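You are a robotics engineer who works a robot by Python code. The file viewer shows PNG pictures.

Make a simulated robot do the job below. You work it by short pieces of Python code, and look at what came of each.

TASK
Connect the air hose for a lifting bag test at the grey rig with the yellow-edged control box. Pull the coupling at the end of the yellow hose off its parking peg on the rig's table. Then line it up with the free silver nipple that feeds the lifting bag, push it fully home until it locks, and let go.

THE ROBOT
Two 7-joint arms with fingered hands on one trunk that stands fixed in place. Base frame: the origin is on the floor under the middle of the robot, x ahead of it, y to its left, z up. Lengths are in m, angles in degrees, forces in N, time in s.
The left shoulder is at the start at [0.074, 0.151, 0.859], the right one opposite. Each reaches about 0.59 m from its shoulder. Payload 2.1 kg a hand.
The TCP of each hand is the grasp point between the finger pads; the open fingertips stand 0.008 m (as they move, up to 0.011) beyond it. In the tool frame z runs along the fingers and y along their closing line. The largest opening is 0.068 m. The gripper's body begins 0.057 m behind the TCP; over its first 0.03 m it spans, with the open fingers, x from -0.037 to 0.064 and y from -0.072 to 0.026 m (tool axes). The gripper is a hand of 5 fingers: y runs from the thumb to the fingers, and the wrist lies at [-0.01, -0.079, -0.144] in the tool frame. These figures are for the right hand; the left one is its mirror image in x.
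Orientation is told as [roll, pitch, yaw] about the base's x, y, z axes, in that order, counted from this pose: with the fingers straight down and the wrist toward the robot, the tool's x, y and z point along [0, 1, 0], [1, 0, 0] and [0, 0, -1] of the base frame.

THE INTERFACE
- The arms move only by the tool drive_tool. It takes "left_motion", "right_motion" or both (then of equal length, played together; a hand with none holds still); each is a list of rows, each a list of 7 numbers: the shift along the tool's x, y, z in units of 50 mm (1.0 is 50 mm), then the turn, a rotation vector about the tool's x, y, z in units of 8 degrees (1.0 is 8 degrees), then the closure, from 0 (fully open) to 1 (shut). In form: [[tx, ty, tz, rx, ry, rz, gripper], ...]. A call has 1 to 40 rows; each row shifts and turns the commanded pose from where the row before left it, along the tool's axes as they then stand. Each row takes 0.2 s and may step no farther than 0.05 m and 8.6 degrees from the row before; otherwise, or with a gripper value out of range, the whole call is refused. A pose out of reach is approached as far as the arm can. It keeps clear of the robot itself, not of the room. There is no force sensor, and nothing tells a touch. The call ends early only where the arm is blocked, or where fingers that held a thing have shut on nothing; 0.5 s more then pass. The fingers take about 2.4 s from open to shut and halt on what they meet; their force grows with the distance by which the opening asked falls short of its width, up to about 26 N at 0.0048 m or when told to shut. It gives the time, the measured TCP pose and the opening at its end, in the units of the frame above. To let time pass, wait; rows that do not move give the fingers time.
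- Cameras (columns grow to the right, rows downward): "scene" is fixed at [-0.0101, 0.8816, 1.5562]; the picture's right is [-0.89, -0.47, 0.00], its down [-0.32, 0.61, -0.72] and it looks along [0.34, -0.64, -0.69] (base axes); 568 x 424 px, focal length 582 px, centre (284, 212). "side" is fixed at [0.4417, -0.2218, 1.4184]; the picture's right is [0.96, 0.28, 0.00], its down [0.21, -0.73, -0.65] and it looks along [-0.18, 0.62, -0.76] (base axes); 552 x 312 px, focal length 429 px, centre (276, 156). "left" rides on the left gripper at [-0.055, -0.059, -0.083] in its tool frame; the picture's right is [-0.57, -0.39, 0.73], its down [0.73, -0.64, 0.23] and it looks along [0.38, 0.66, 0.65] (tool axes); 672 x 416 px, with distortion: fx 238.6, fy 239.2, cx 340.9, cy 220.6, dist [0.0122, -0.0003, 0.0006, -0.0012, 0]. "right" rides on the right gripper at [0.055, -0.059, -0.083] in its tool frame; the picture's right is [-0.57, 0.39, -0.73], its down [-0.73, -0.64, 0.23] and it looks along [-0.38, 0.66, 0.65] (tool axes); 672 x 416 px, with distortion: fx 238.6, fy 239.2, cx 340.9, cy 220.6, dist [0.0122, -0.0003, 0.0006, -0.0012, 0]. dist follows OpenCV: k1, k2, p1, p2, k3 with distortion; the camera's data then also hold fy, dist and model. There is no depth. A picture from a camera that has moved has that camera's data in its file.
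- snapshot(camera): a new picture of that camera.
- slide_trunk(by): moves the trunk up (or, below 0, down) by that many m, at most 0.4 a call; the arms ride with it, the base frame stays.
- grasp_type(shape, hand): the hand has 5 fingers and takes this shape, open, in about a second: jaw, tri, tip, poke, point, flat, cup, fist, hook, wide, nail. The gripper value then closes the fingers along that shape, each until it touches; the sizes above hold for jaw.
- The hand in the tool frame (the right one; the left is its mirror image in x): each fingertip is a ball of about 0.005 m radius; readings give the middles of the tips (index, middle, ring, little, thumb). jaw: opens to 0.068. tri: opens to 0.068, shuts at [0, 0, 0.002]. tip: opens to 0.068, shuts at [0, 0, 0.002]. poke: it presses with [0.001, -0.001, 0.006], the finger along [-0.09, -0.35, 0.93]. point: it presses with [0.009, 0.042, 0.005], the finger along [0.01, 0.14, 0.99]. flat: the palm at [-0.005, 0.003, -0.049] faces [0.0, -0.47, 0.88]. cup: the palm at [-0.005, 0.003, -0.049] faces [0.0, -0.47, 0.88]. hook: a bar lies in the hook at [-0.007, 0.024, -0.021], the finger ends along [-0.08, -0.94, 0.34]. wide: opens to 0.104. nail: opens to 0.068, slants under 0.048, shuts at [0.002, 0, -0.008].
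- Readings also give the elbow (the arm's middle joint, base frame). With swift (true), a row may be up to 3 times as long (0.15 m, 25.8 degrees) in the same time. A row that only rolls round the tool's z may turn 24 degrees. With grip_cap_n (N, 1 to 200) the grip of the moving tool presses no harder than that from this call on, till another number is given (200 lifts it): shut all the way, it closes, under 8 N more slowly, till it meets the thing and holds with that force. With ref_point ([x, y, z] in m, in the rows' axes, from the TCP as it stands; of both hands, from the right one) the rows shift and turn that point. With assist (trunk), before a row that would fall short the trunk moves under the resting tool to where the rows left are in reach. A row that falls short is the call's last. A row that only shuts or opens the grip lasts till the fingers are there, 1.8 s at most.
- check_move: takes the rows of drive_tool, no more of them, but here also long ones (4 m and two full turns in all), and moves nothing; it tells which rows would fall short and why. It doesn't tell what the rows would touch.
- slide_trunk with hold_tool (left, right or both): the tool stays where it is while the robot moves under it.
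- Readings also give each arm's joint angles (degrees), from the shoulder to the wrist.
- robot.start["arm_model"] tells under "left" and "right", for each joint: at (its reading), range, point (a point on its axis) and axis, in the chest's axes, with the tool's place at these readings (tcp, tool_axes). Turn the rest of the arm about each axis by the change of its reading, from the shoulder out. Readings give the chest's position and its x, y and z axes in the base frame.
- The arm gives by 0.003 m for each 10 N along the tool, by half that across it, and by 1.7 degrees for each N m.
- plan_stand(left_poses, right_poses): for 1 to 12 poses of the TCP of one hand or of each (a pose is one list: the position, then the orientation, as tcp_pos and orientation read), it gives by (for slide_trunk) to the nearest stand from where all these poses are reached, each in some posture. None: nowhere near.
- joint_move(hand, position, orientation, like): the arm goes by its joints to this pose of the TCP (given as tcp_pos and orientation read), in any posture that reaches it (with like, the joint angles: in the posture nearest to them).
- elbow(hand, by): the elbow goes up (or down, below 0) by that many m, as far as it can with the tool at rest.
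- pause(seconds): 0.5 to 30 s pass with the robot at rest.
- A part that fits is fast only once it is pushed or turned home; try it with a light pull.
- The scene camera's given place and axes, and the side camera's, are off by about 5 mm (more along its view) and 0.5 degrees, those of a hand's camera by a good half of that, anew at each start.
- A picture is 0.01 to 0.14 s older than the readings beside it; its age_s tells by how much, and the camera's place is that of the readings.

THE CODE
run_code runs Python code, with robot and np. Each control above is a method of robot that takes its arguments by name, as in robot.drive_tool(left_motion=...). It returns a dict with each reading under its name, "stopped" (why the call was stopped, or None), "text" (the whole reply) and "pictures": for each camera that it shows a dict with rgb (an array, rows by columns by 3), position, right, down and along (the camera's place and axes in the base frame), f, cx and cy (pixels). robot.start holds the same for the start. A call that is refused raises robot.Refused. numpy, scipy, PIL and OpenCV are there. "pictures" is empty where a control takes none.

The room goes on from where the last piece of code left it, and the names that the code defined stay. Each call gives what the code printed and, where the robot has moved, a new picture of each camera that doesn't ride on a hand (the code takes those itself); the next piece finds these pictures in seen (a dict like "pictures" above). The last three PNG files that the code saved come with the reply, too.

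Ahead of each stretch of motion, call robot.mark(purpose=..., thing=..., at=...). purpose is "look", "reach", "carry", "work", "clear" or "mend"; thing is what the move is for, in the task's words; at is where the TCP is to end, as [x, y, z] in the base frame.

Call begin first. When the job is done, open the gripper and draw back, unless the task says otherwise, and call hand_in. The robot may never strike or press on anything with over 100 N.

Request:
begin()

```text
The code runs in /workdir/runs/start0.
time_s: 0.0
left_tcp_pos: [0.2752, 0.3058, 0.9046]
left_orientation: [0.0, 0.1, -0.1]
left_gripper_width: 0.0678
left_shape: jaw
left_fingertips: [[-0.0049, 0.0378, 0.002], [0.0067, 0.0396, 0.0033], [0.0178, 0.0393, 0.0002], [0.0278, 0.0372, -0.0114], [-0.0002, -0.0387, 0.0014]]
left_joint angles: [2.3, 91.0, 70.2, 111.6, 98.7, -109.4, 23.8]
left_elbow: [0.0858, 0.3672, 0.8864]
right_tcp_pos: [0.4157, 0.0037, 0.9096]
right_orientation: [-0.1, 0.2, 0.1]
right_gripper_width: 0.0677
right_shape: jaw
right_fingertips: [[0.0039, 0.0379, 0.0023], [-0.0068, 0.0393, 0.0027], [-0.0173, 0.0385, 0.0], [-0.0281, 0.0365, -0.0121], [0.0007, -0.0393, 0.0007]]
right_joint angles: [131.1, 13.2, -75.0, 80.5, -102.0, 100.6, -115.0]
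right_elbow: [0.2621, -0.1778, 0.9666]
trunk travel left (down, up): [-0.103, 0.801]
chest position: [0.0585, 0.0018, 0.8627]
chest axes: [[0.969, -0.0007, -0.247], [0.0002, 1.0, -0.0018], [0.247, 0.0017, 0.969]]
at 0 s; pictures: scene, side
```

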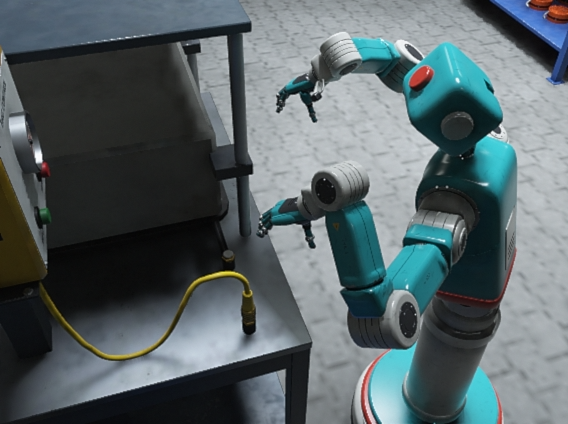

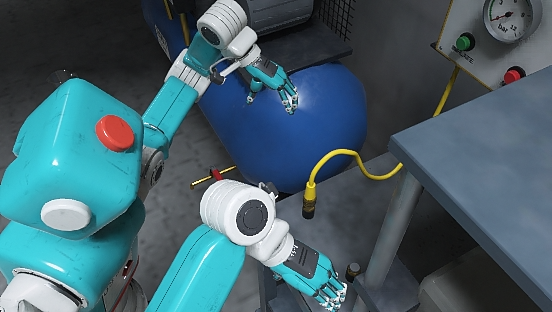

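```python
from PIL import Image
import cv2
print(robot.start.keys())
print(robot.start['text'])
print(robot.start['arm_model'])
P={}
for c in ['scene','side','left','right']:
    r=robot.snapshot(camera=c)
    P[c]=r['pictures'][c]
    print(c,{k:v for k,v in P[c].items() if k!='rgb'})
def crop(p,box,s,name):
    im=Image.fromarray(p['rgb']).crop(box)
    im=im.resize((int(im.width*s),int(im.height*s)),Image.BICUBIC); im.save(name)
crop(P['scene'],(170,200,330,370),6,'a.png')
crop(P['side'],(260,130,420,312),6,'b.png')
im=np.vstack([P['left']['rgb'],P['right']['rgb']])
Image.fromarray(im).resize((1008,1248),Image.BICUBIC).save('c.png')
```

```text
dict_keys(['stopped', 'text', 'time_s', 'left_tcp_pos', 'left_orientation', 'left_gripper_width', 'left_shape', 'left_fingertips', 'left_joint angles', 'left_elbow', 'right_tcp_pos', 'right_orientation', 'right_gripper_width', 'right_shape', 'right_fingertips', 'right_joint angles', 'right_elbow', 'trunk travel left (down, up)', 'chest position', 'chest axes', 'pictures', 'arm_model'])
time_s: 0.0
left_tcp_pos: [0.2752, 0.3058, 0.9046]
left_orientation: [0.0, 0.1, -0.1]
left_gripper_width: 0.0678
left_shape: jaw
left_fingertips: [[-0.0049, 0.0378, 0.002], [0.0067, 0.0396, 0.0033], [0.0178, 0.0393, 0.0002], [0.0278, 0.0372, -0.0114], [-0.0002, -0.0387, 0.0014]]
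left_joint angles: [2.3, 91.0, 70.2, 111.6, 98.7, -109.4, 23.8]
left_elbow: [0.0858, 0.3672, 0.8864]
right_tcp_pos: [0.4157, 0.0037, 0.9096]
right_orientation: [-0.1, 0.2, 0.1]
right_gripper_width: 0.0677
right_shape: jaw
right_fingertips: [[0.0039, 0.0379, 0.0023], [-0.0068, 0.0393, 0.0027], [-0.0173, 0.0385, 0.0], [-0.0281, 0.0365, -0.0121], [0.0007, -0.0393, 0.0007]]
right_joint angles: [131.1, 13.2, -75.0, 80.5, -102.0, 100.6, -115.0]
right_elbow: [0.2621, -0.1778, 0.9666]
trunk travel left (down, up): [-0.103, 0.801]
chest position: [0.0585, 0.0018, 0.8627]
chest axes: [[0.969, -0.0007, -0.247], [0.0002, 1.0, -0.0018], [0.247, 0.0017, 0.969]]
{'left': {'at': [2.34, 90.98, 70.16, 111.59, 98.75, -109.45, 23.84], 'range': [[-66.0, 170.0], [-23.0, 147.0], [-147.0, 147.0], [2.0, 144.0], [-164.0, 164.0], [-115.0, 115.0], [-172.0, 172.0]], 'point': [[0.0158, 0.0901, -0.0003], [0.0158, 0.1493, -0.0002], [0.0157, 0.2148, 0.001], [0.023, 0.3672, 0.0281], [0.0435, 0.3658, 0.0943], [0.0813, 0.3131, 0.2151], [0.1244, 0.3132, 0.1809]], 'axis': [[0.0005, -1.0, -0.0018], [0.999, 0.0004, 0.0457], [0.0012, -0.9998, -0.0188], [0.9552, 0.0067, -0.296], [-0.2757, 0.3843, -0.8811], [-0.2518, -0.9135, -0.3196], [-0.783, -0.0019, 0.6221]], 'slides': [False, False, False, False, False, False, False], 'tcp': [0.1941, 0.3036, 0.0957], 'tool_axes': [[0.0003, 1.0, 0.0034], [0.968, -0.0012, 0.2509], [0.2509, 0.0032, -0.968]]}, 'right': {'at': [131.12, 13.18, -74.97, 80.55, -101.97, 100.63, -115.05], 'range': [[-66.0, 170.0], [-23.0, 147.0], [-147.0, 147.0], [2.0, 144.0], [-164.0, 164.0], [-115.0, 115.0], [-172.0, 172.0]], 'point': [[0.0159, -0.0933, -0.0006], [0.0159, -0.1524, -0.0007], [0.0638, -0.1674, 0.0414], [0.1753, -0.1786, 0.1484], [0.2009, -0.1309, 0.1917], [0.2164, -0.0089, 0.2524], [0.2595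, -0.0088, 0.2182]], 'axis': [[0.0005, -1.0, -0.0018], [0.6613, 0.0016, -0.7502], [0.7305, -0.2289, 0.6434], [-0.6829, -0.2539, 0.685], [0.1135, 0.8894, 0.4429], [-0.5643, 0.4245, -0.708], [0.7828, 0.0025, -0.6223]], 'slides': [False, False, False, False, False, False, False], 'tcp': [0.3292, 0.0014, 0.133], 'tool_axes': [[-0.0012, 1.0, 0.0026], [0.9681, 0.0005, 0.2506], [0.2506, 0.0028, -0.9681]]}}
scene {'position': array([-0.0101,  0.8816,  1.5562]), 'right': array([-0.8852, -0.4651,  0.    ]), 'down': array([-0.3212,  0.6113, -0.7233]), 'along': array([ 0.3364, -0.6403, -0.6906]), 'f': 582.5, 'cx': 284.0, 'cy': 212.0, 'age_s': 0.073}
side {'position': array([ 0.4417, -0.2218,  1.4184]), 'right': array([0.9595, 0.2815, 0.    ]), 'down': array([ 0.2139, -0.7288, -0.6504]), 'along': array([-0.1831,  0.6241, -0.7596]), 'f': 428.6, 'cx': 276.0, 'cy': 156.0, 'age_s': 0.058}
left {'position': array([0.216 , 0.2523, 0.9897]), 'right': array([-0.3877, -0.5663, -0.7273]), 'down': array([-0.6389,  0.7339, -0.2308]), 'along': array([ 0.6644,  0.3751, -0.6464]), 'f': 238.6, 'cx': 340.9, 'cy': 220.6, 'fy': 239.2, 'dist': array([ 0.0122, -0.0003,  0.0006, -0.0012,  0.    ]), 'model': 'radial', 'age_s': 0.044}
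right {'position': array([0.3553, 0.0612, 0.9928]), 'right': array([ 0.389 , -0.5652,  0.7274]), 'down': array([-0.64  , -0.7338, -0.2279]), 'along': array([ 0.6626, -0.3769, -0.6472]), 'f': 238.6, 'cx': 340.9, 'cy': 220.6, 'fy': 239.2, 'dist': array([ 0.0122, -0.0003,  0.0006, -0.0012,  0.    ]), 'model': 'radial', 'age_s': 0.038}
at 0 s; pictures: a.png, b.png, c.png
```

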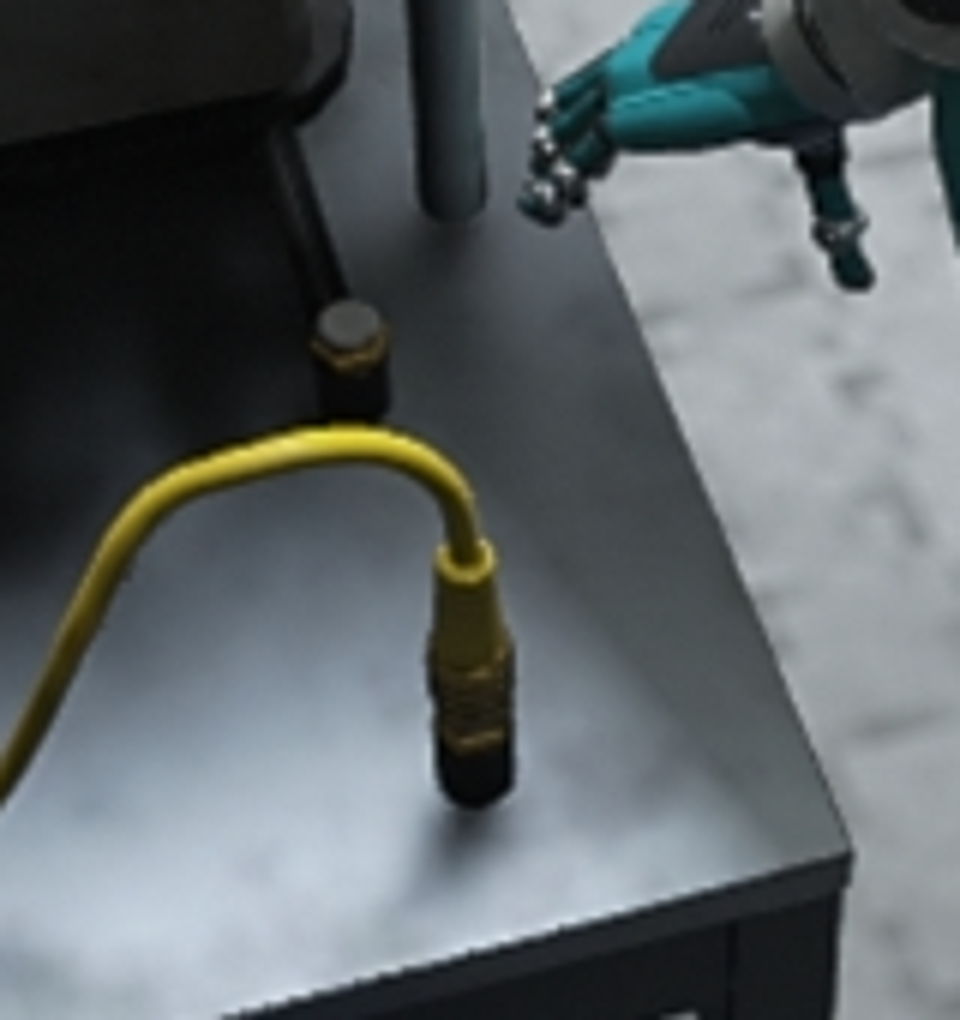

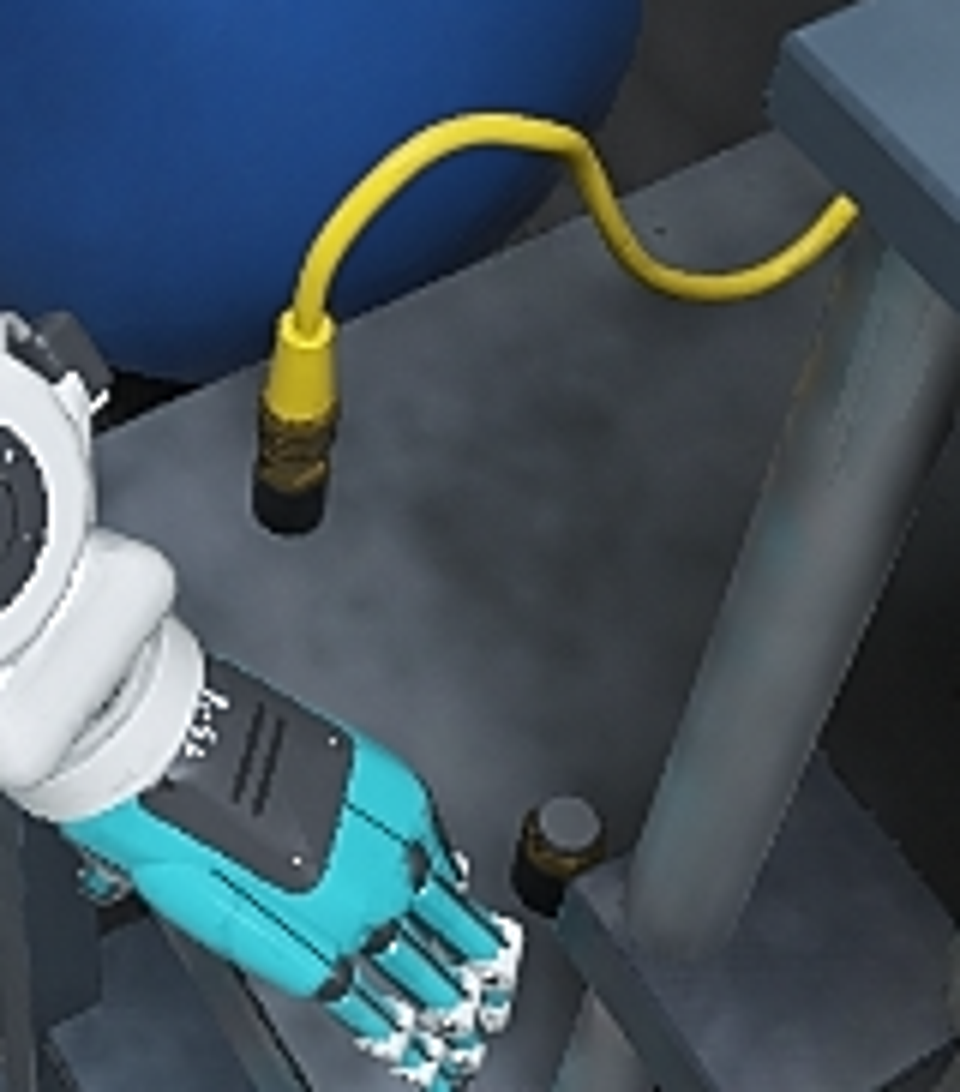

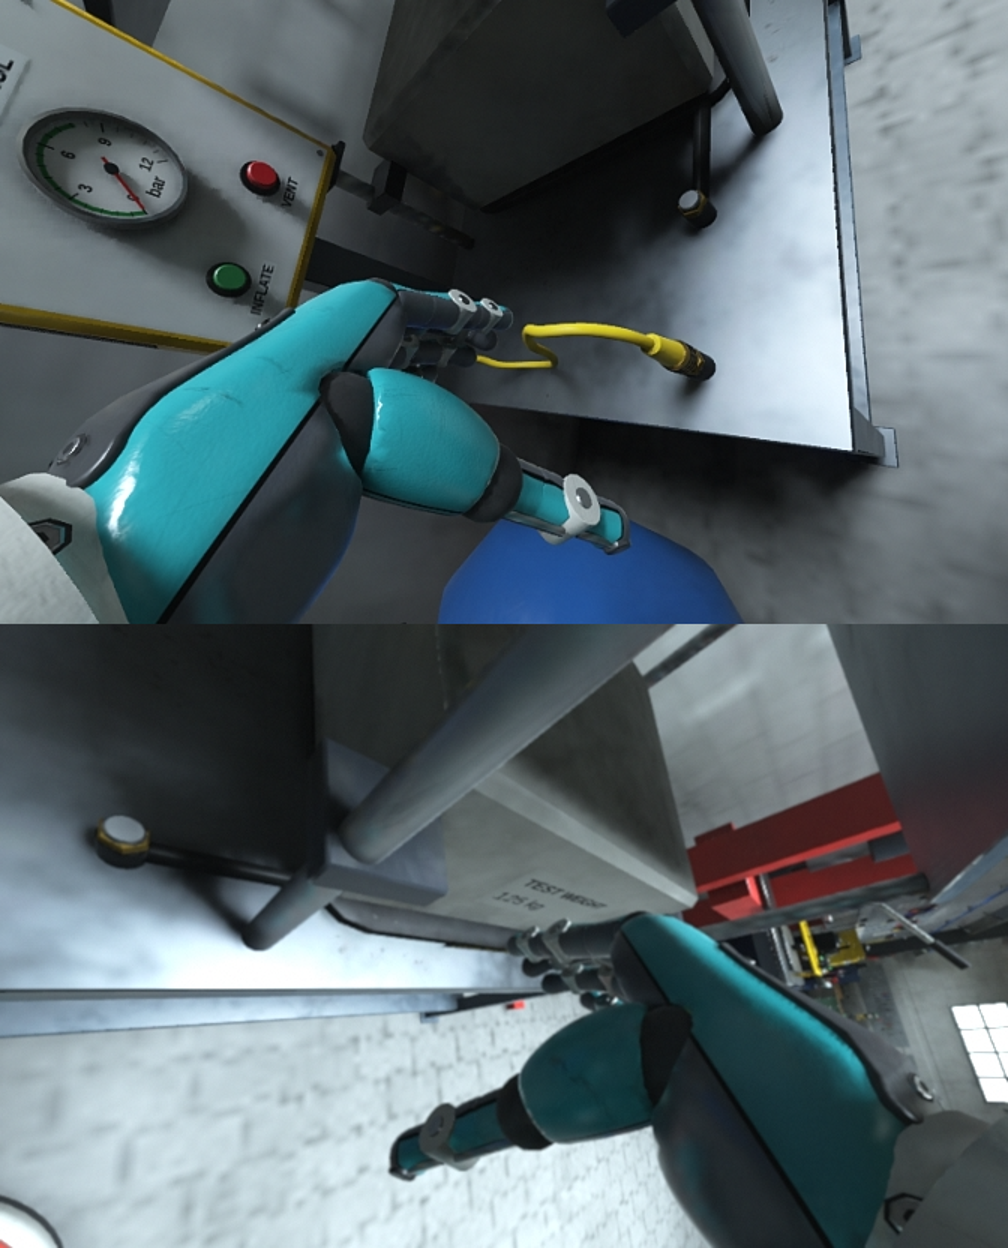

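```python
def gcrop(p,box,s,name=None,gamma=1.0,grid=10,pts=None):
    a=p['rgb'] if isinstance(p,dict) else p
    a=(255*(a/255.)**gamma).astype(np.uint8)
    im=Image.fromarray(a).crop(box)
    im=im.resize((int(im.width*s),int(im.height*s)),Image.BICUBIC)
    a=np.array(im).copy()
    if grid:
        for x in range((box[0]//grid+1)*grid,box[2],grid):
            X=int((x-box[0]+0.5)*s); cv2.line(a,(X,0),(X,8),(255,0,0),1); cv2.putText(a,str(x),(X-12,20),0,0.4,(255,80,80),1)
            for y in range((box[1]//grid+1)*grid,box[3],grid):
                Y=int((y-box[1]+0.5)*s); cv2.circle(a,(X,Y),1,(255,0,0),-1)
        for y in range((box[1]//grid+1)*grid,box[3],grid):
            Y=int((y-box[1]+0.5)*s); cv2.line(a,(0,Y),(8,Y),(255,0,0),1); cv2.putText(a,str(y),(10,Y+4),0,0.4,(255,80,80),1)
    if pts is not None:
        for q in pts:
            cv2.circle(a,(int((q[0]-box[0]+0.5)*s),int((q[1]-box[1]+0.5)*s)),1,(0,255,0),-1)
    if name: Image.fromarray(a).save(name)
    return a
def hcat(L,name):
    H=max(a.shape[0] for a in L)
    Image.fromarray(np.hstack([np.pad(a,((0,H-a.shape[0]),(0,4),(0,0))) for a in L])).save(name)
hcat([gcrop(P['scene'],(228,275,268,345),12,gamma=.6),gcrop(P['side'],(290,165,330,235),12,gamma=.6),gcrop(P['left'],(420,200,490,270),10,gamma=.6)],'a.png')
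hcat([gcrop(P['scene'],(210,240,250,280),12,gamma=.6),gcrop(P['side'],(335,250,375,290),12,gamma=.6)],'b.png')
hcat([gcrop(P['left'],(445,118,485,158),12,gamma=.6),gcrop(P['right'],(55,115,115,175),10,gamma=.6)],'c.png')
```

```text
at 0 s; pictures: a.png, b.png, c.png
```

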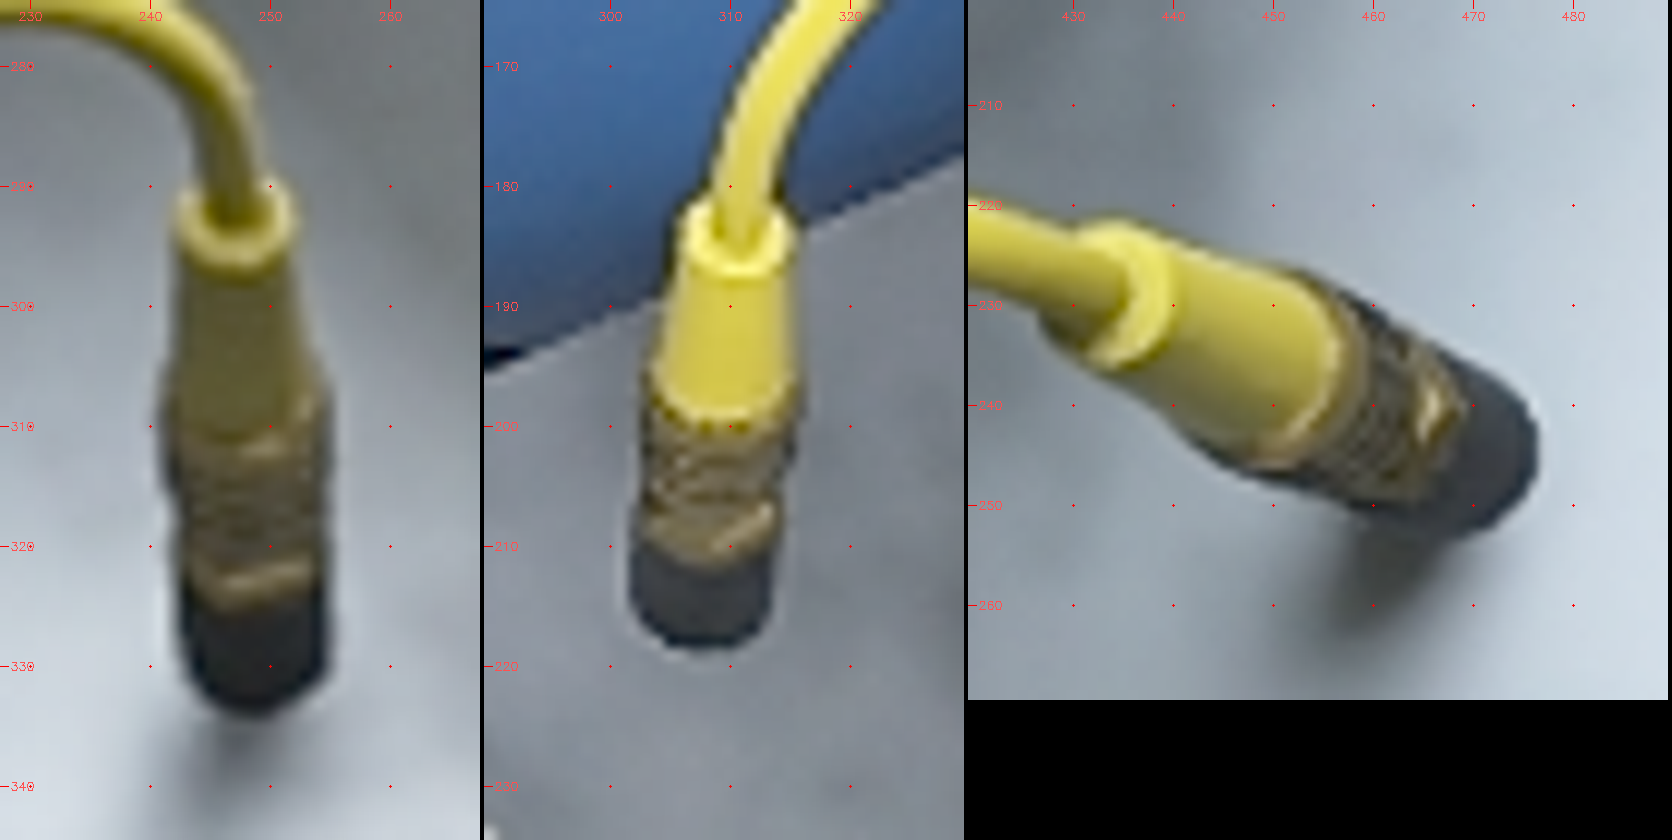

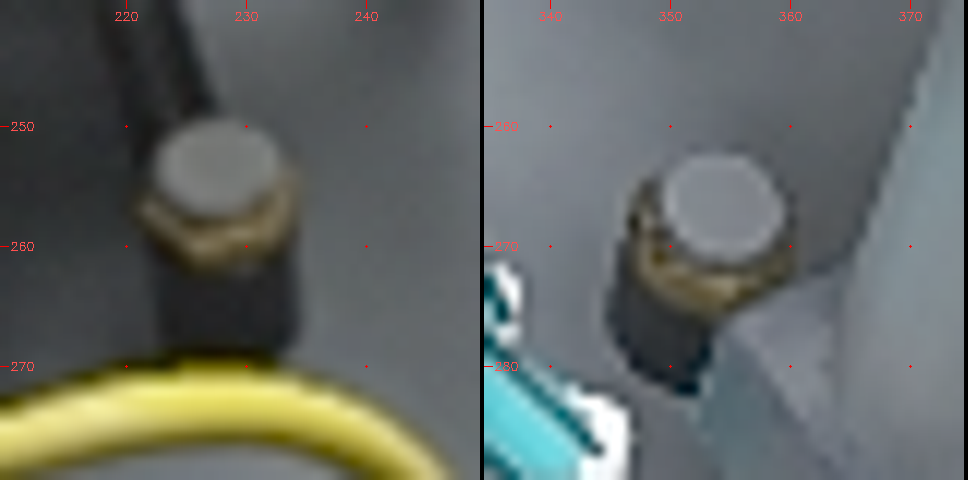

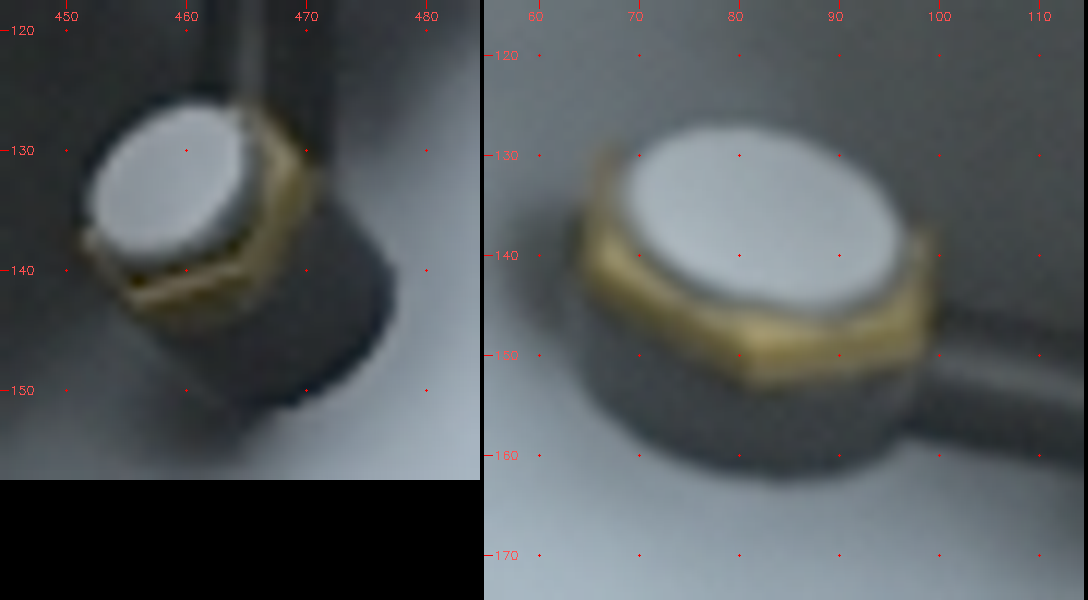

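```python
from scipy.spatial.transform import Rotation as Rot
from scipy.optimize import least_squares
def camR(p):
    R=np.array([p['right'],p['down'],p['along']],float)
    u,s,vt=np.linalg.svd(R); return u@vt
def K(p): return np.array([[p['f'],0,p['cx']],[0,p.get('fy',p['f']),p['cy']],[0,0,1.]])
OFF=0.5  # pixel index +0.5 = continuous coordinate
def proj(p,X):
    X=np.atleast_2d(X).astype(float)
    c=(X-p['position'])@camR(p).T
    uv,_=cv2.projectPoints(c,np.zeros(3),np.zeros(3),K(p),np.array(p.get('dist',np.zeros(5)),float))
    return uv.reshape(-1,2)-OFF
def ray(p,uv):
    n=cv2.undistortPoints(np.array([[uv]],float)+OFF,K(p),np.array(p.get('dist',np.zeros(5)),float)).ravel()
    d=camR(p).T@np.array([n[0],n[1],1]); return np.array(p['position'],float),d/np.linalg.norm(d)
def tri(obs,v=True):
    A=np.zeros((3,3));b=np.zeros(3)
    for p,uv in obs:
        o,d=ray(p,uv); M=np.eye(3)-np.outer(d,d); A+=M;b+=M@o
    X=np.linalg.solve(A,b)
    if v: print(X.round(4),[ (proj(p,X)[0]-uv).round(1) for p,uv in obs])
    return X
def onz(p,uv,z):
    o,d=ray(p,uv); return o+d*(z-o[2])/d[2]
S,D,L,R_=P['scene'],P['side'],P['left'],P['right']
print('nipple top'); Ntop=tri([(S,(227.6,253.2)),(D,(354.4,266.4)),(L,(458.3,132.4)),(R_,(82.5,136))])
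tri([(L,(458.3,132.4)),(R_,(82.5,136))])
tri([(S,(227.6,253.2)),(D,(354.4,266.4))])
print('boot top'); Ctop=tri([(S,(247,292.8)),(D,(310.4,184)),(L,(433.5,229))])
print('peg base'); Cb=tri([(S,(248.7,328.7)),(D,(307.6,213.8)),(L,(468,245))])
print('nip base'); Nb=tri([(S,(228.3,266.5)),(D,(351.5,276.3)),(L,(468.5,143.3)),(R_,(81.5,150.7))])
print('table corner'); tri([(S,(311.5,341.7)),(L,(568.5,301))])
print('post base'); tri([(S,(245.3,232.5)),(L,(510.5,79)),(R_,(172,209))])
```

```text
nipple top
[0.4848 0.19   0.6332] [array([ 1.5, -1.6]), array([0.8, 0.5]), array([0.1, 3.7]), array([ 2.3, -1.7])]
[0.4795 0.1867 0.644 ] [array([1.3, 0. ]), array([ 0.5, -1.6])]
[0.4849 0.193  0.6303] [array([0.8, 0.2]), array([ 0.9, -0.2])]
boot top
[0.3638 0.311  0.7022] [array([ 1.1, -1.1]), array([1.3, 0.8]), array([-0.6,  2.8])]
peg base
[0.3641 0.3119 0.5877] [array([ 1.5, -0.6]), array([1.1, 0.7]), array([-1.2,  1.6])]
nip base
[0.4857 0.19   0.59  ] [array([ 1.7, -1.7]), array([1.2, 0.3]), array([-0.3,  4. ]), array([ 2.7, -0.6])]
table corner
[0.2425 0.2774 0.5781] [array([1.1, 0.2]), array([-2.4, -1.3])]
post base
[0.5089 0.0797 0.5867] [array([ 1.1, -2. ]), array([0.4, 4.9]), array([ 2.9, -1.9])]
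at 0 s; pictures: none, as the robot has not moved
```

```python
R0=np.array([[0,1,0],[1,0,0],[0,0,-1.]]).T
def ori2R(o): return Rot.from_euler('xyz',o,degrees=True).as_matrix()@R0
def R2ori(R): return Rot.from_matrix(R@R0.T).as_euler('xyz',degrees=True)
def sideR(a,pitch=0):
    a=np.radians(a); z=np.array([np.cos(a),np.sin(a),0]); x=np.array([0,0,-1.]); y=np.cross(z,x)
    return np.array([x,y,z]).T@Rot.from_euler('y',pitch,degrees=True).as_matrix()
st=robot.start
# obstacles
print('bracket corner'); tri([(S,(253.5,163.5)),(D,(354.7,277))])
print('edge',onz(S,(253,200),0.587),onz(S,(311.5,341.7),0.587),onz(S,(208,369),0.587),onz(D,(277,202),0.587),onz(D,(388,152),0.587))
print('hose at box'); tri([(S,(41,285)),(D,(457.5,67))])
print('green'); tri([(S,(46,215)),(D,(463,44)),(L,(153,185))])
print('roof corner'); tri([(S,(251,23)),(D,(391,136))])
def rows_from(poses,g):
    rows=[]
    for i in range(1,len(poses)):
        p0,Ra=poses[i-1];p1,Rb=poses[i]
        t=Ra.T@(p1-p0)/0.05; r=np.degrees(Rot.from_matrix(Ra.T@Rb).as_rotvec())/8
        rows.append([*map(float,t),*map(float,r),float(g if np.isscalar(g) else g[i-1])])
    return rows
def ease(s): return 0.5-0.5*np.cos(np.pi*s)
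def line(p0,Ra,p1,Rb,n,e=True):
    rv=Rot.from_matrix(Ra.T@Rb).as_rotvec(); out=[]
    for s in np.linspace(0,1,n+1):
        u=ease(s) if e else s
        out.append((p0+(p1-p0)*u,Ra@Rot.from_rotvec(rv*u).as_matrix()))
    return out
p0=np.array(st['left_tcp_pos']);Ra=ori2R(st['left_orientation'])
for a in [-40,-30,-20,-10,0,15]:
    Rg=sideR(a); pg=np.array([0.364,0.311,0.672]); pre=pg-0.07*Rg[:,2]
    path=line(p0,Ra,pre,Rg,20,False)+[(pg,Rg),(pg+[0,0,.04],Rg),(np.array([.485,.19,.71]),Rg),(np.array([.485,.19,.66]),Rg)]
    r=robot.check_move(left_motion=rows_from(path,0))
    print(a,R2ori(Rg).round(1),np.degrees(Rot.from_matrix(Ra.T@Rg).magnitude()).round(),r['text'])
```

```text
bracket corner
[0.4777 0.0848 0.8022] [array([0.1, 0. ]), array([ 0.2, -0. ])]
edge [ 0.54752955 -0.01840762  0.587     ] [0.24243657 0.28339926 0.587     ] [0.38835009 0.42801231 0.587     ] [0.28492366 0.32504168 0.587     ] [0.51556969 0.5541516  0.587     ]
hose at box
[0.59   0.5554 0.8668] [array([-6.8, -3.6]), array([-5.5,  2.5])]
green
[0.5813 0.4988 0.9681] [array([ 0.8, -2.6]), array([ 0.9, -1.8]), array([4.1, 2.4])]
roof corner
[0.4691 0.0876 1.11  ] [array([-0.2, -0.1]), array([-0.4,  0.1])]
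-40 [-90.   0.  50.] 100.0 every row is in reach
left fingertips at the last pose, as now bent (base frame): [[0.51, 0.218, 0.667], [0.511, 0.218, 0.656], [0.509, 0.22, 0.645], [0.499, 0.226, 0.635], [0.46, 0.16, 0.663]]
-30 [-90.   0.  60.] 105.0 every row is in reach
left fingertips at the last pose, as now bent (base frame): [[0.504, 0.222, 0.666], [0.506, 0.222, 0.655], [0.503, 0.224, 0.644], [0.492, 0.228, 0.634], [0.465, 0.156, 0.662]]
-20 [-90.   0.  70.] 109.0 every row is in reach
left fingertips at the last pose, as now bent (base frame): [[0.499, 0.226, 0.666], [0.5, 0.226, 0.655], [0.497, 0.227, 0.644], [0.485, 0.229, 0.634], [0.471, 0.154, 0.662]]
-10 [-90.   0.  80.] 115.0 left hand would fall short: row 23 (row 23: the arm would meet the robot's body; short by 0.125 m and 0.0 degrees; another posture of the arm reaches the last pose; with assist the robot looks for a place from which the rows are in reach)
left fingertips at the last pose, as now bent (base frame): [[0.492, 0.227, 0.667], [0.494, 0.228, 0.656], [0.491, 0.229, 0.645], [0.479, 0.229, 0.634], [0.478, 0.152, 0.662]]
0 [-90.   0.  90.] 120.0 left hand would fall short: row 9, 10, 11, 12, 13, 14, 15, 16, 17, 18, 19, 20 (row 9: joint 4 at its end (1 is at the shoulder); short by 0.003 m and 2.0 degrees; another posture of the arm reaches the last pose; with assist the robot looks for a place from which the rows are in reach)
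left fingertips at the last pose, as now bent (base frame): [[0.486, 0.228, 0.667], [0.487, 0.229, 0.656], [0.484, 0.229, 0.645], [0.472, 0.227, 0.635], [0.485, 0.151, 0.663]]
15 [-90.   0. 105.] 129.0 left hand would fall short: row 7, 8, 9, 10, 11, 12, 13, 14, 15, 16, 17, 18, 19, 20, 21, 22, 23, 24 (row 7: joint 4 at its end (1 is at the shoulder); short by 0.006 m and 3.0 degrees; another posture of the arm reaches the last pose; with assist the robot looks for a place from which the rows are in reach)
left fingertips at the last pose, as now bent (base frame): [[0.476, 0.228, 0.667], [0.477, 0.229, 0.656], [0.474, 0.228, 0.644], [0.463, 0.223, 0.634], [0.495, 0.153, 0.663]]
at 0 s; pictures: scene, side
```

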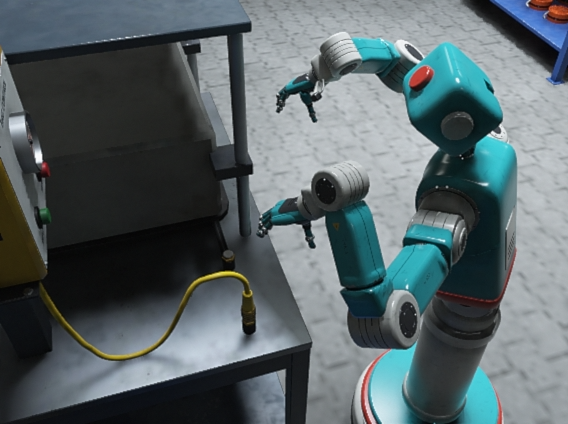

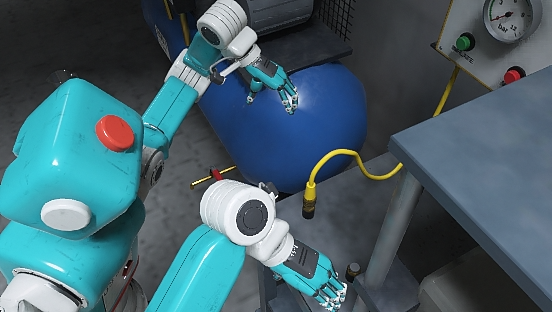

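```python
def trap(n,k=3):
    v=np.array([min(1,(i+0.7)/k,(n-1-i+0.7)/k) for i in range(n)]); return np.r_[0,np.cumsum(v)/v.sum()]
def linet(p0,Ra,p1,Rb,n,k=3):
    rv=Rot.from_matrix(Ra.T@Rb).as_rotvec()
    return [(p0+(p1-p0)*u,Ra@Rot.from_rotvec(rv*u).as_matrix()) for u in trap(n,k)]
LOG=[]
def show(r):
    print('stopped',r['stopped'],'t',r['time_s'])
    for k in ['left_tcp_pos','left_orientation','left_gripper_width','left_fingertips','left_joint angles','left_elbow','right_tcp_pos','chest position']: print(' ',k,r.get(k))
def snapall(tag,n=4):
    out={}
    for c in ['scene','side','left','right']:
        ims=[]
        for i in range(n):
            r=robot.snapshot(camera=c); ims.append(r['pictures'][c]['rgb'].astype(float))
        p=dict(r['pictures'][c]); p['rgb']=np.mean(ims,0).round().astype(np.uint8); out[c]=p
    out['r']=r; out['tag']=tag; LOG.append(out); return out
V0=snapall('start')
print(V0['r'].keys())
Rg=sideR(-32); pg=np.array([0.364,0.311,0.675]); pre=pg-0.06*Rg[:,2]+[0,0,0.005]
rows=rows_from(linet(p0,Ra,pre,Rg,16),0)
c=robot.check_move(left_motion=rows); print(c['text'])
if 'every row' in c['text']:
    robot.mark(purpose='reach',thing='coupling at the end of the yellow hose',at=pg.tolist())
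    r=robot.drive_tool(left_motion=rows); show(r)
    V1=snapall('pre')
    Image.fromarray(V1['left']['rgb']).resize((1344,832),Image.BICUBIC).save('a.png')
    print(pre,R2ori(Rg))
```

```text
dict_keys(['stopped', 'text', 'taken', 'pictures'])
every row is in reach
left fingertips at the last pose, as now bent (base frame): [[0.334, 0.374, 0.686], [0.335, 0.374, 0.675], [0.333, 0.376, 0.664], [0.322, 0.381, 0.654], [0.292, 0.309, 0.682]]
stopped None t 4.3
  left_tcp_pos [0.3118, 0.3435, 0.6829]
  left_orientation [-90.0, 0.0, 58.2]
  left_gripper_width 0.0678
  left_fingertips [[-0.0049, 0.0378, 0.002], [0.0067, 0.0396, 0.0033], [0.0178, 0.0393, 0.0002], [0.0278, 0.0372, -0.0114], [-0.0002, -0.0387, 0.0014]]
  left_joint angles [8.6, -1.7, 66.8, 110.5, 85.5, -61.6, 18.9]
  left_elbow [0.0626, 0.1684, 0.6413]
  right_tcp_pos [0.4152, 0.0037, 0.9091]
  chest position [0.0584, 0.0006, 0.8632]
[0.31311711 0.34279516 0.68      ] [-90.   0.  58.]
at 4 s; pictures: scene, side, a.png
```

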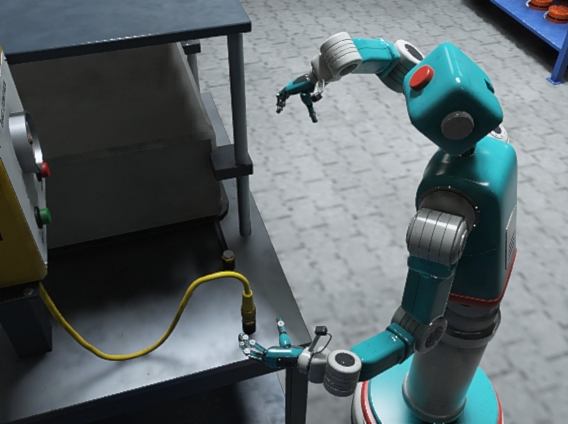

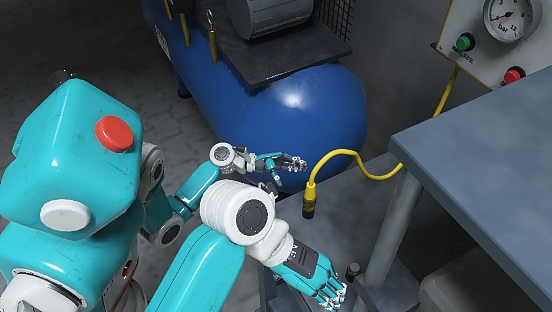

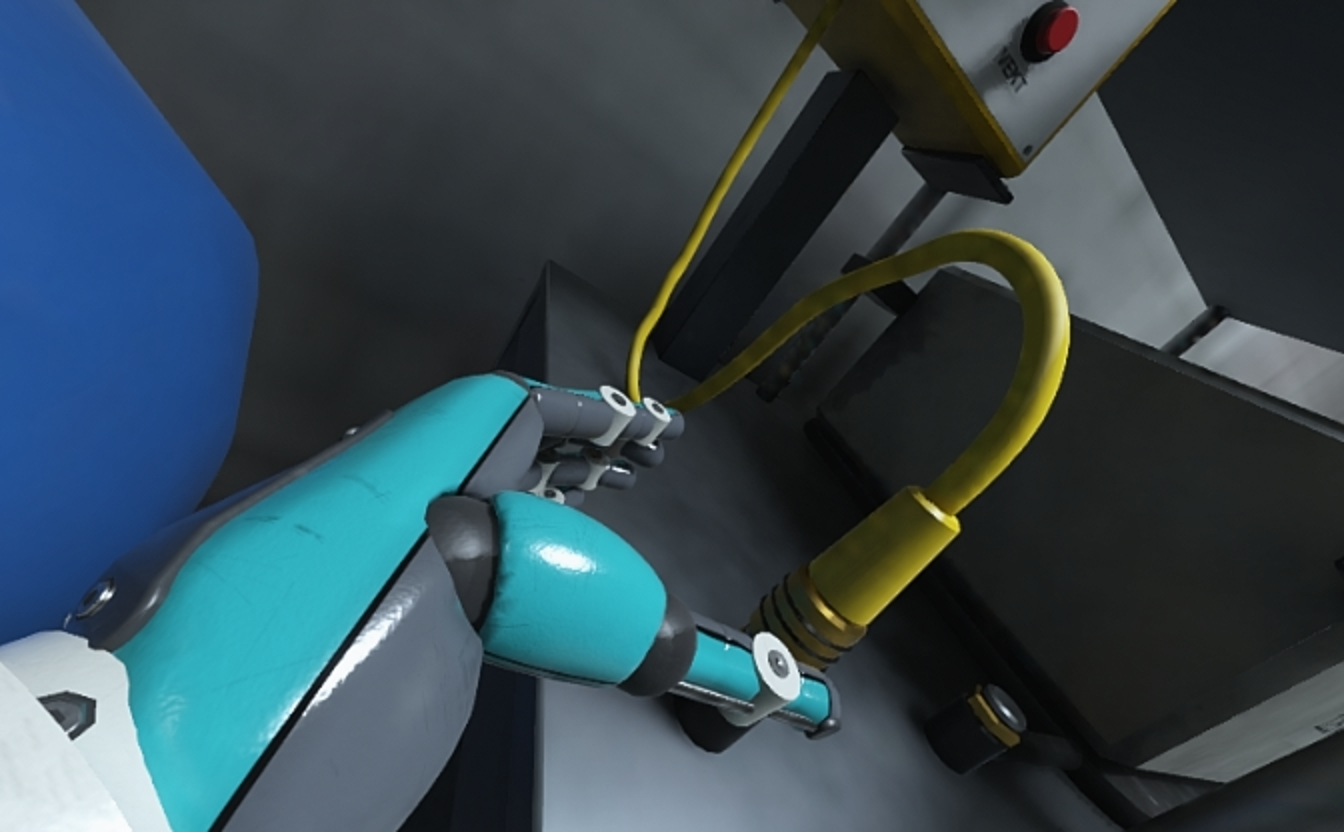

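```python
L1=V1['left']; r1=r
print({k:v for k,v in L1.items() if k!='rgb'}); print(V1['r']['text'])
gcrop(L1,(325,230,495,390),7,'a.png',gamma=.55)
gcrop(L1,(450,325,530,400),13,'b.png',gamma=.45)
# upright virtual view
def upview(p,X,half=0.06,n=720,gamma=.55):
    o=np.array(p['position']); d=X-o; h=np.array([d[0],d[1],0]); h/=np.linalg.norm(h); u=np.cross(h,[0,0,1.])
    s=np.linspace(-half,half,n); U,V=np.meshgrid(s,-s)
    W=X+U[...,None]*u+V[...,None]*np.array([0,0,1.])
    uv=proj(p,W.reshape(-1,3)).reshape(n,n,2).astype(np.float32)
    a=(255*(p['rgb']/255.)**gamma).astype(np.uint8)
    a=cv2.remap(a,uv[...,0],uv[...,1],cv2.INTER_CUBIC)
    for z in np.arange(np.ceil((X[2]-half)*100)/100,X[2]+half,0.01):
        Y=int((X[2]+half-z)/(2*half)*(n-1)); cv2.putText(a,'%.2f'%z,(2,Y+4),0,0.4,(255,80,80),1)
        for x in np.arange(-np.floor(half*100)/100,half,0.01):
            cv2.circle(a,(int((x+half)/(2*half)*(n-1)),Y),1,(0,255,0) if abs(x)<1e-6 else (255,0,0),-1)
    return a
hcat([upview(L1,np.array([.364,.311,.645]),.075,800),upview(L1,np.array([.485,.19,.645]),.075,800)],'c.png')
```

```text
{'position': array([0.2091, 0.3369, 0.7385]), 'right': array([ 0.4152, -0.7125,  0.5657]), 'down': array([-0.1422, -0.665 , -0.7332]), 'along': array([ 0.8985,  0.224 , -0.3774]), 'f': 238.6, 'cx': 340.9, 'cy': 220.6, 'fy': 239.2, 'dist': array([ 0.0122, -0.0003,  0.0006, -0.0012,  0.    ]), 'model': 'radial', 'age_s': 0.037}
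taken
at 4 s; pictures: a.png, b.png, c.png
```

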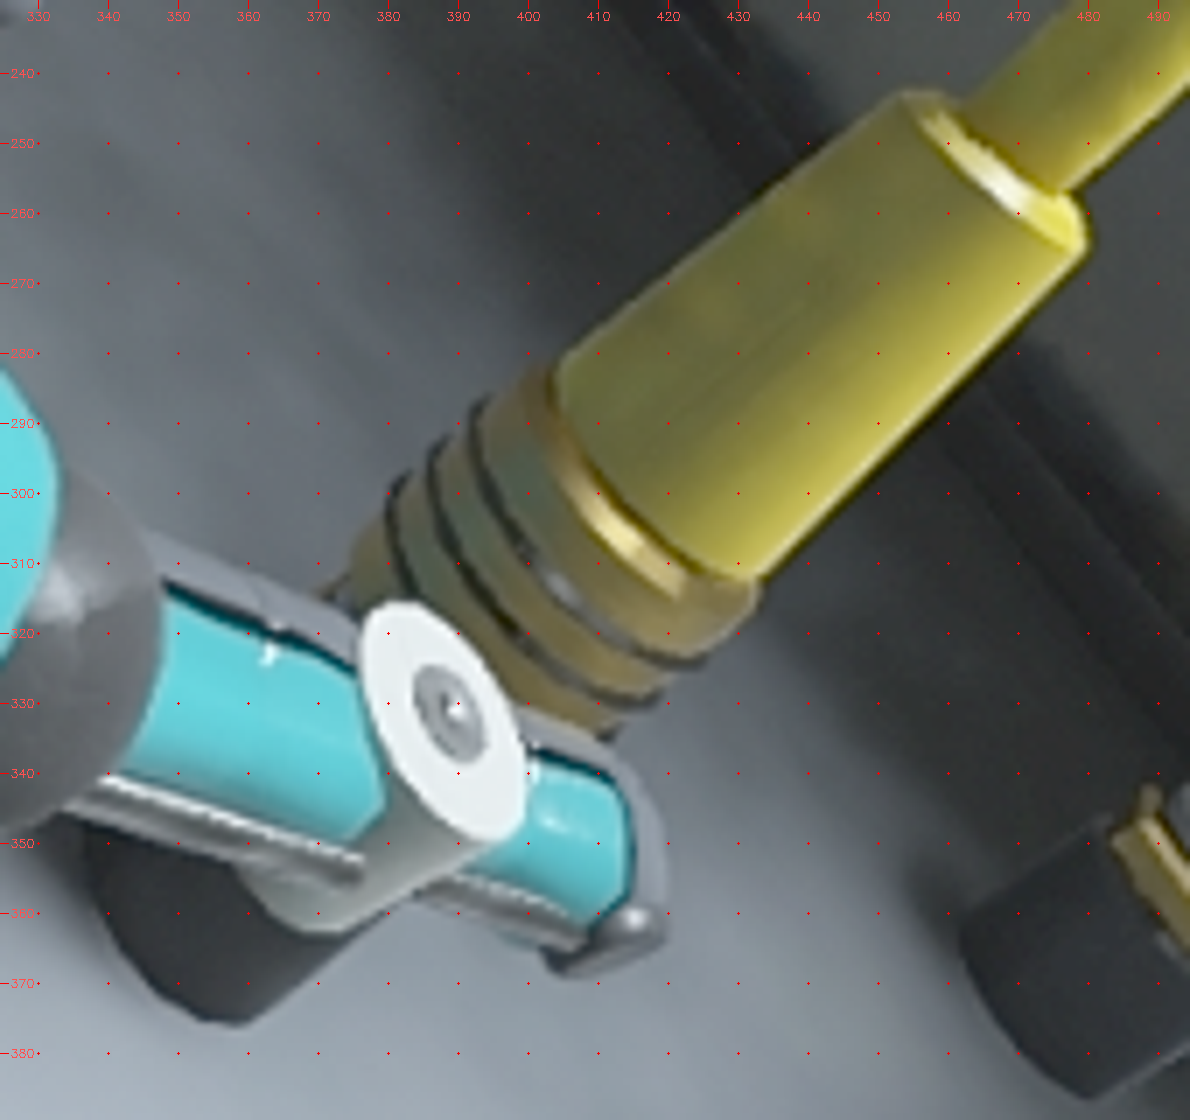

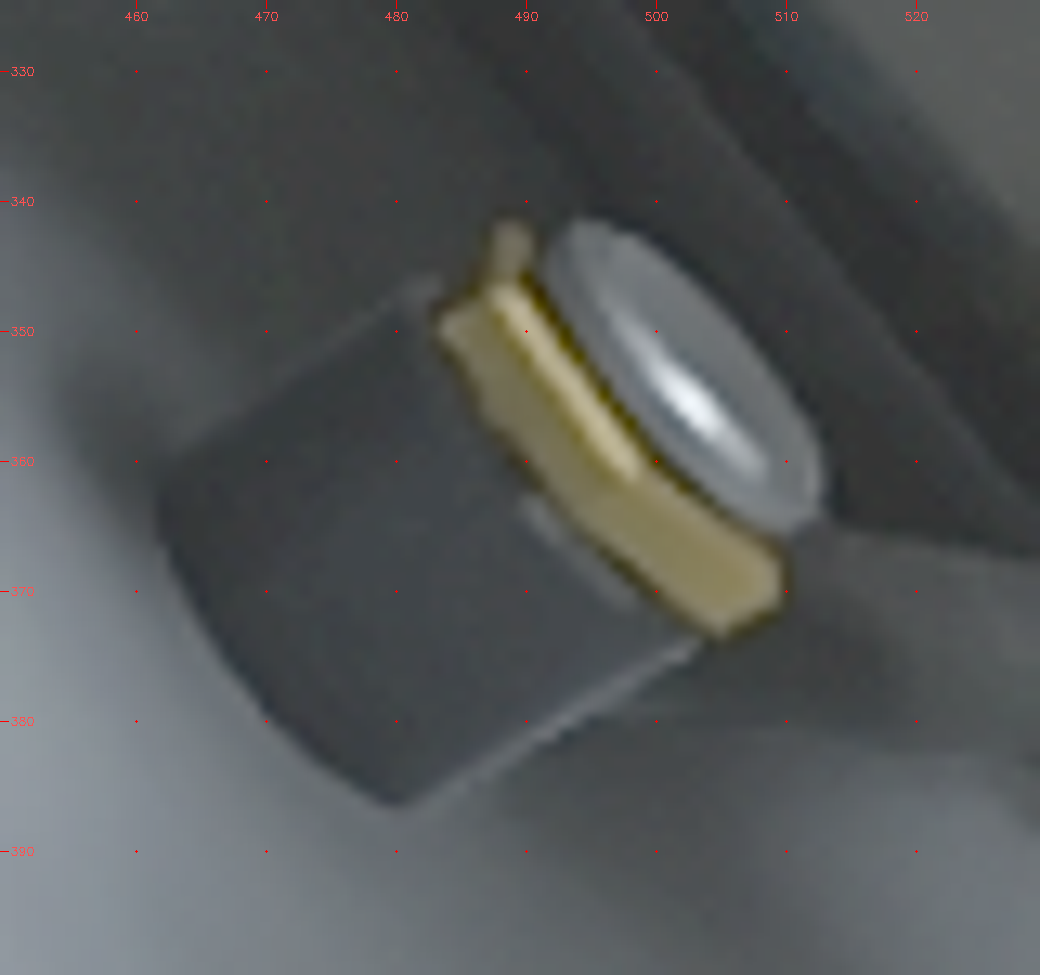

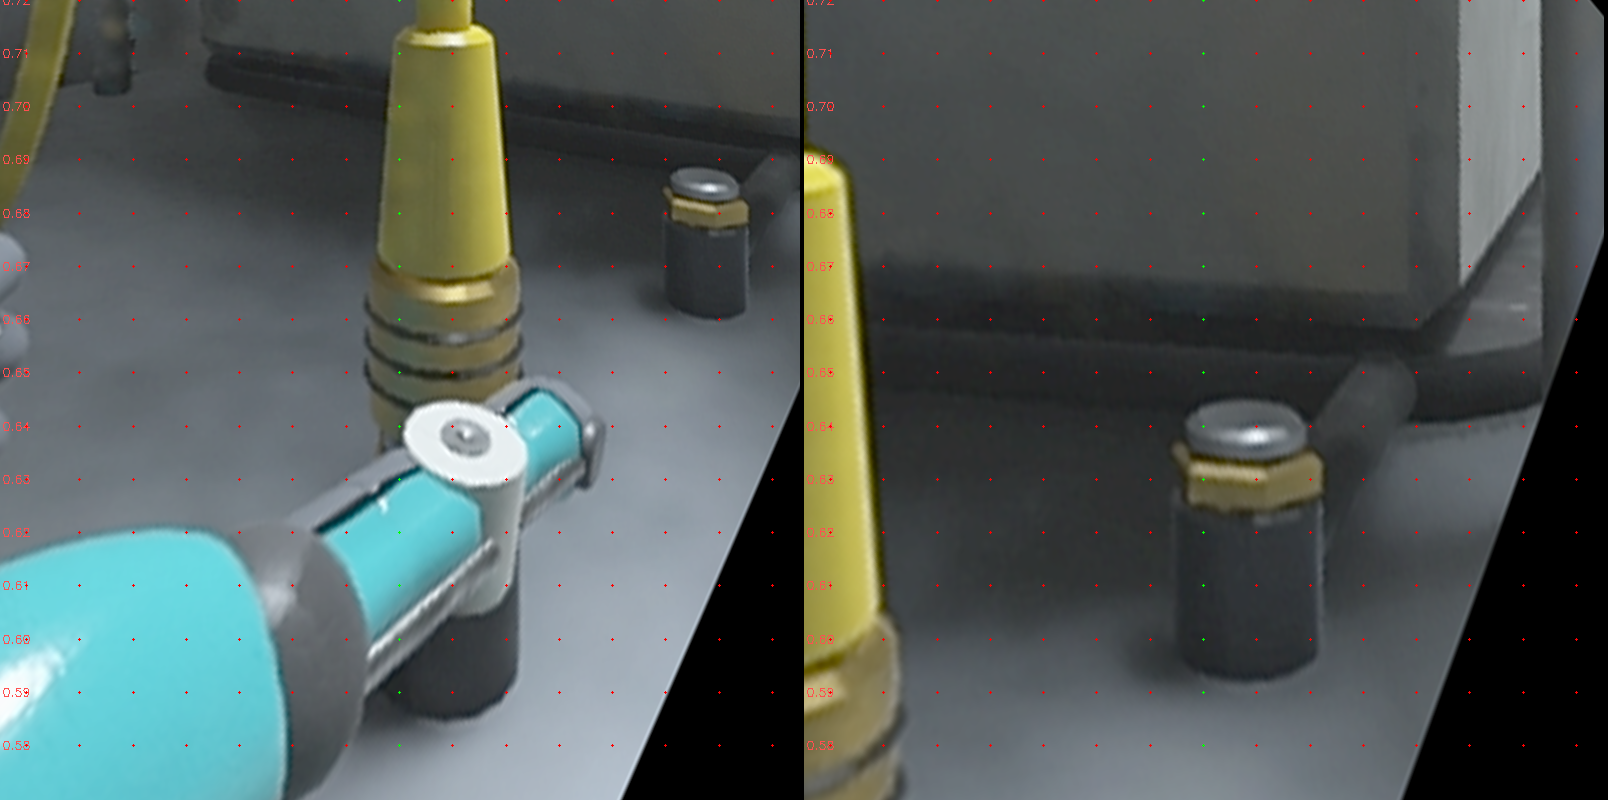

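```python
def pose(r,h='left'): return np.array(r[h+'_tcp_pos']),ori2R(r[h+'_orientation'])
def tips(r,h='left'):
    p,R=pose(r,h); return p+np.array(r[h+'_fingertips'])@R.T
def ballpts(p,C,rad=0.005,n=24):
    out=[]
    for c in np.atleast_2d(C):
        d=c-p['position']; d/=np.linalg.norm(d); u=np.cross(d,[0,0,1.]);u/=np.linalg.norm(u); v=np.cross(d,u)
        t=np.linspace(0,2*np.pi,n,endpoint=False)
        out.append(proj(p,np.vstack([c,c+rad*(np.outer(np.cos(t),u)+np.outer(np.sin(t),v))])))
    return np.vstack(out)
V0['r']=robot.start; V1['r']=r1
T1=tips(r1)
hcat([gcrop(L1,(260,180,360,270),8,gamma=.6,pts=ballpts(L1,T1)),gcrop(L1,(350,300,450,390),8,gamma=.6,pts=ballpts(L1,T1))],'a.png')
hcat([gcrop(V1['scene'],(225,305,305,380),10,gamma=.7,pts=ballpts(V1['scene'],T1,n=10)),gcrop(V1['side'],(245,135,325,205),10,gamma=.7,pts=ballpts(V1['side'],T1,n=10))],'b.png')
TR=tips(r1,'right')
hcat([gcrop(V1['scene'],(265,65,335,135),8,gamma=.7,pts=ballpts(V1['scene'],TR,n=10)),gcrop(V1['side'],(265,255,355,312),8,gamma=.7,pts=ballpts(V1['side'],TR,n=10))],'c.png')
p,R=pose(r1); print(R.T@(L1['position']-p), camR(L1)@R)
p,R=pose(robot.start); print(R.T@(V0['left']['position']-p), camR(V0['left'])@R)
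```

```text
[-0.0556     -0.05972765 -0.08380607] [[-0.56567473 -0.38673162  0.72832051]
 [ 0.73319287 -0.64009715  0.2295732 ]
 [ 0.37741267  0.66386316  0.64563565]]
[-0.05360324 -0.05925497 -0.08499671] [[-0.56698963 -0.38550067  0.72795055]
 [ 0.73274685 -0.63975873  0.23192846]
 [ 0.37630415  0.6649045   0.64521097]]
at 4 s; pictures: a.png, b.png, c.png
```

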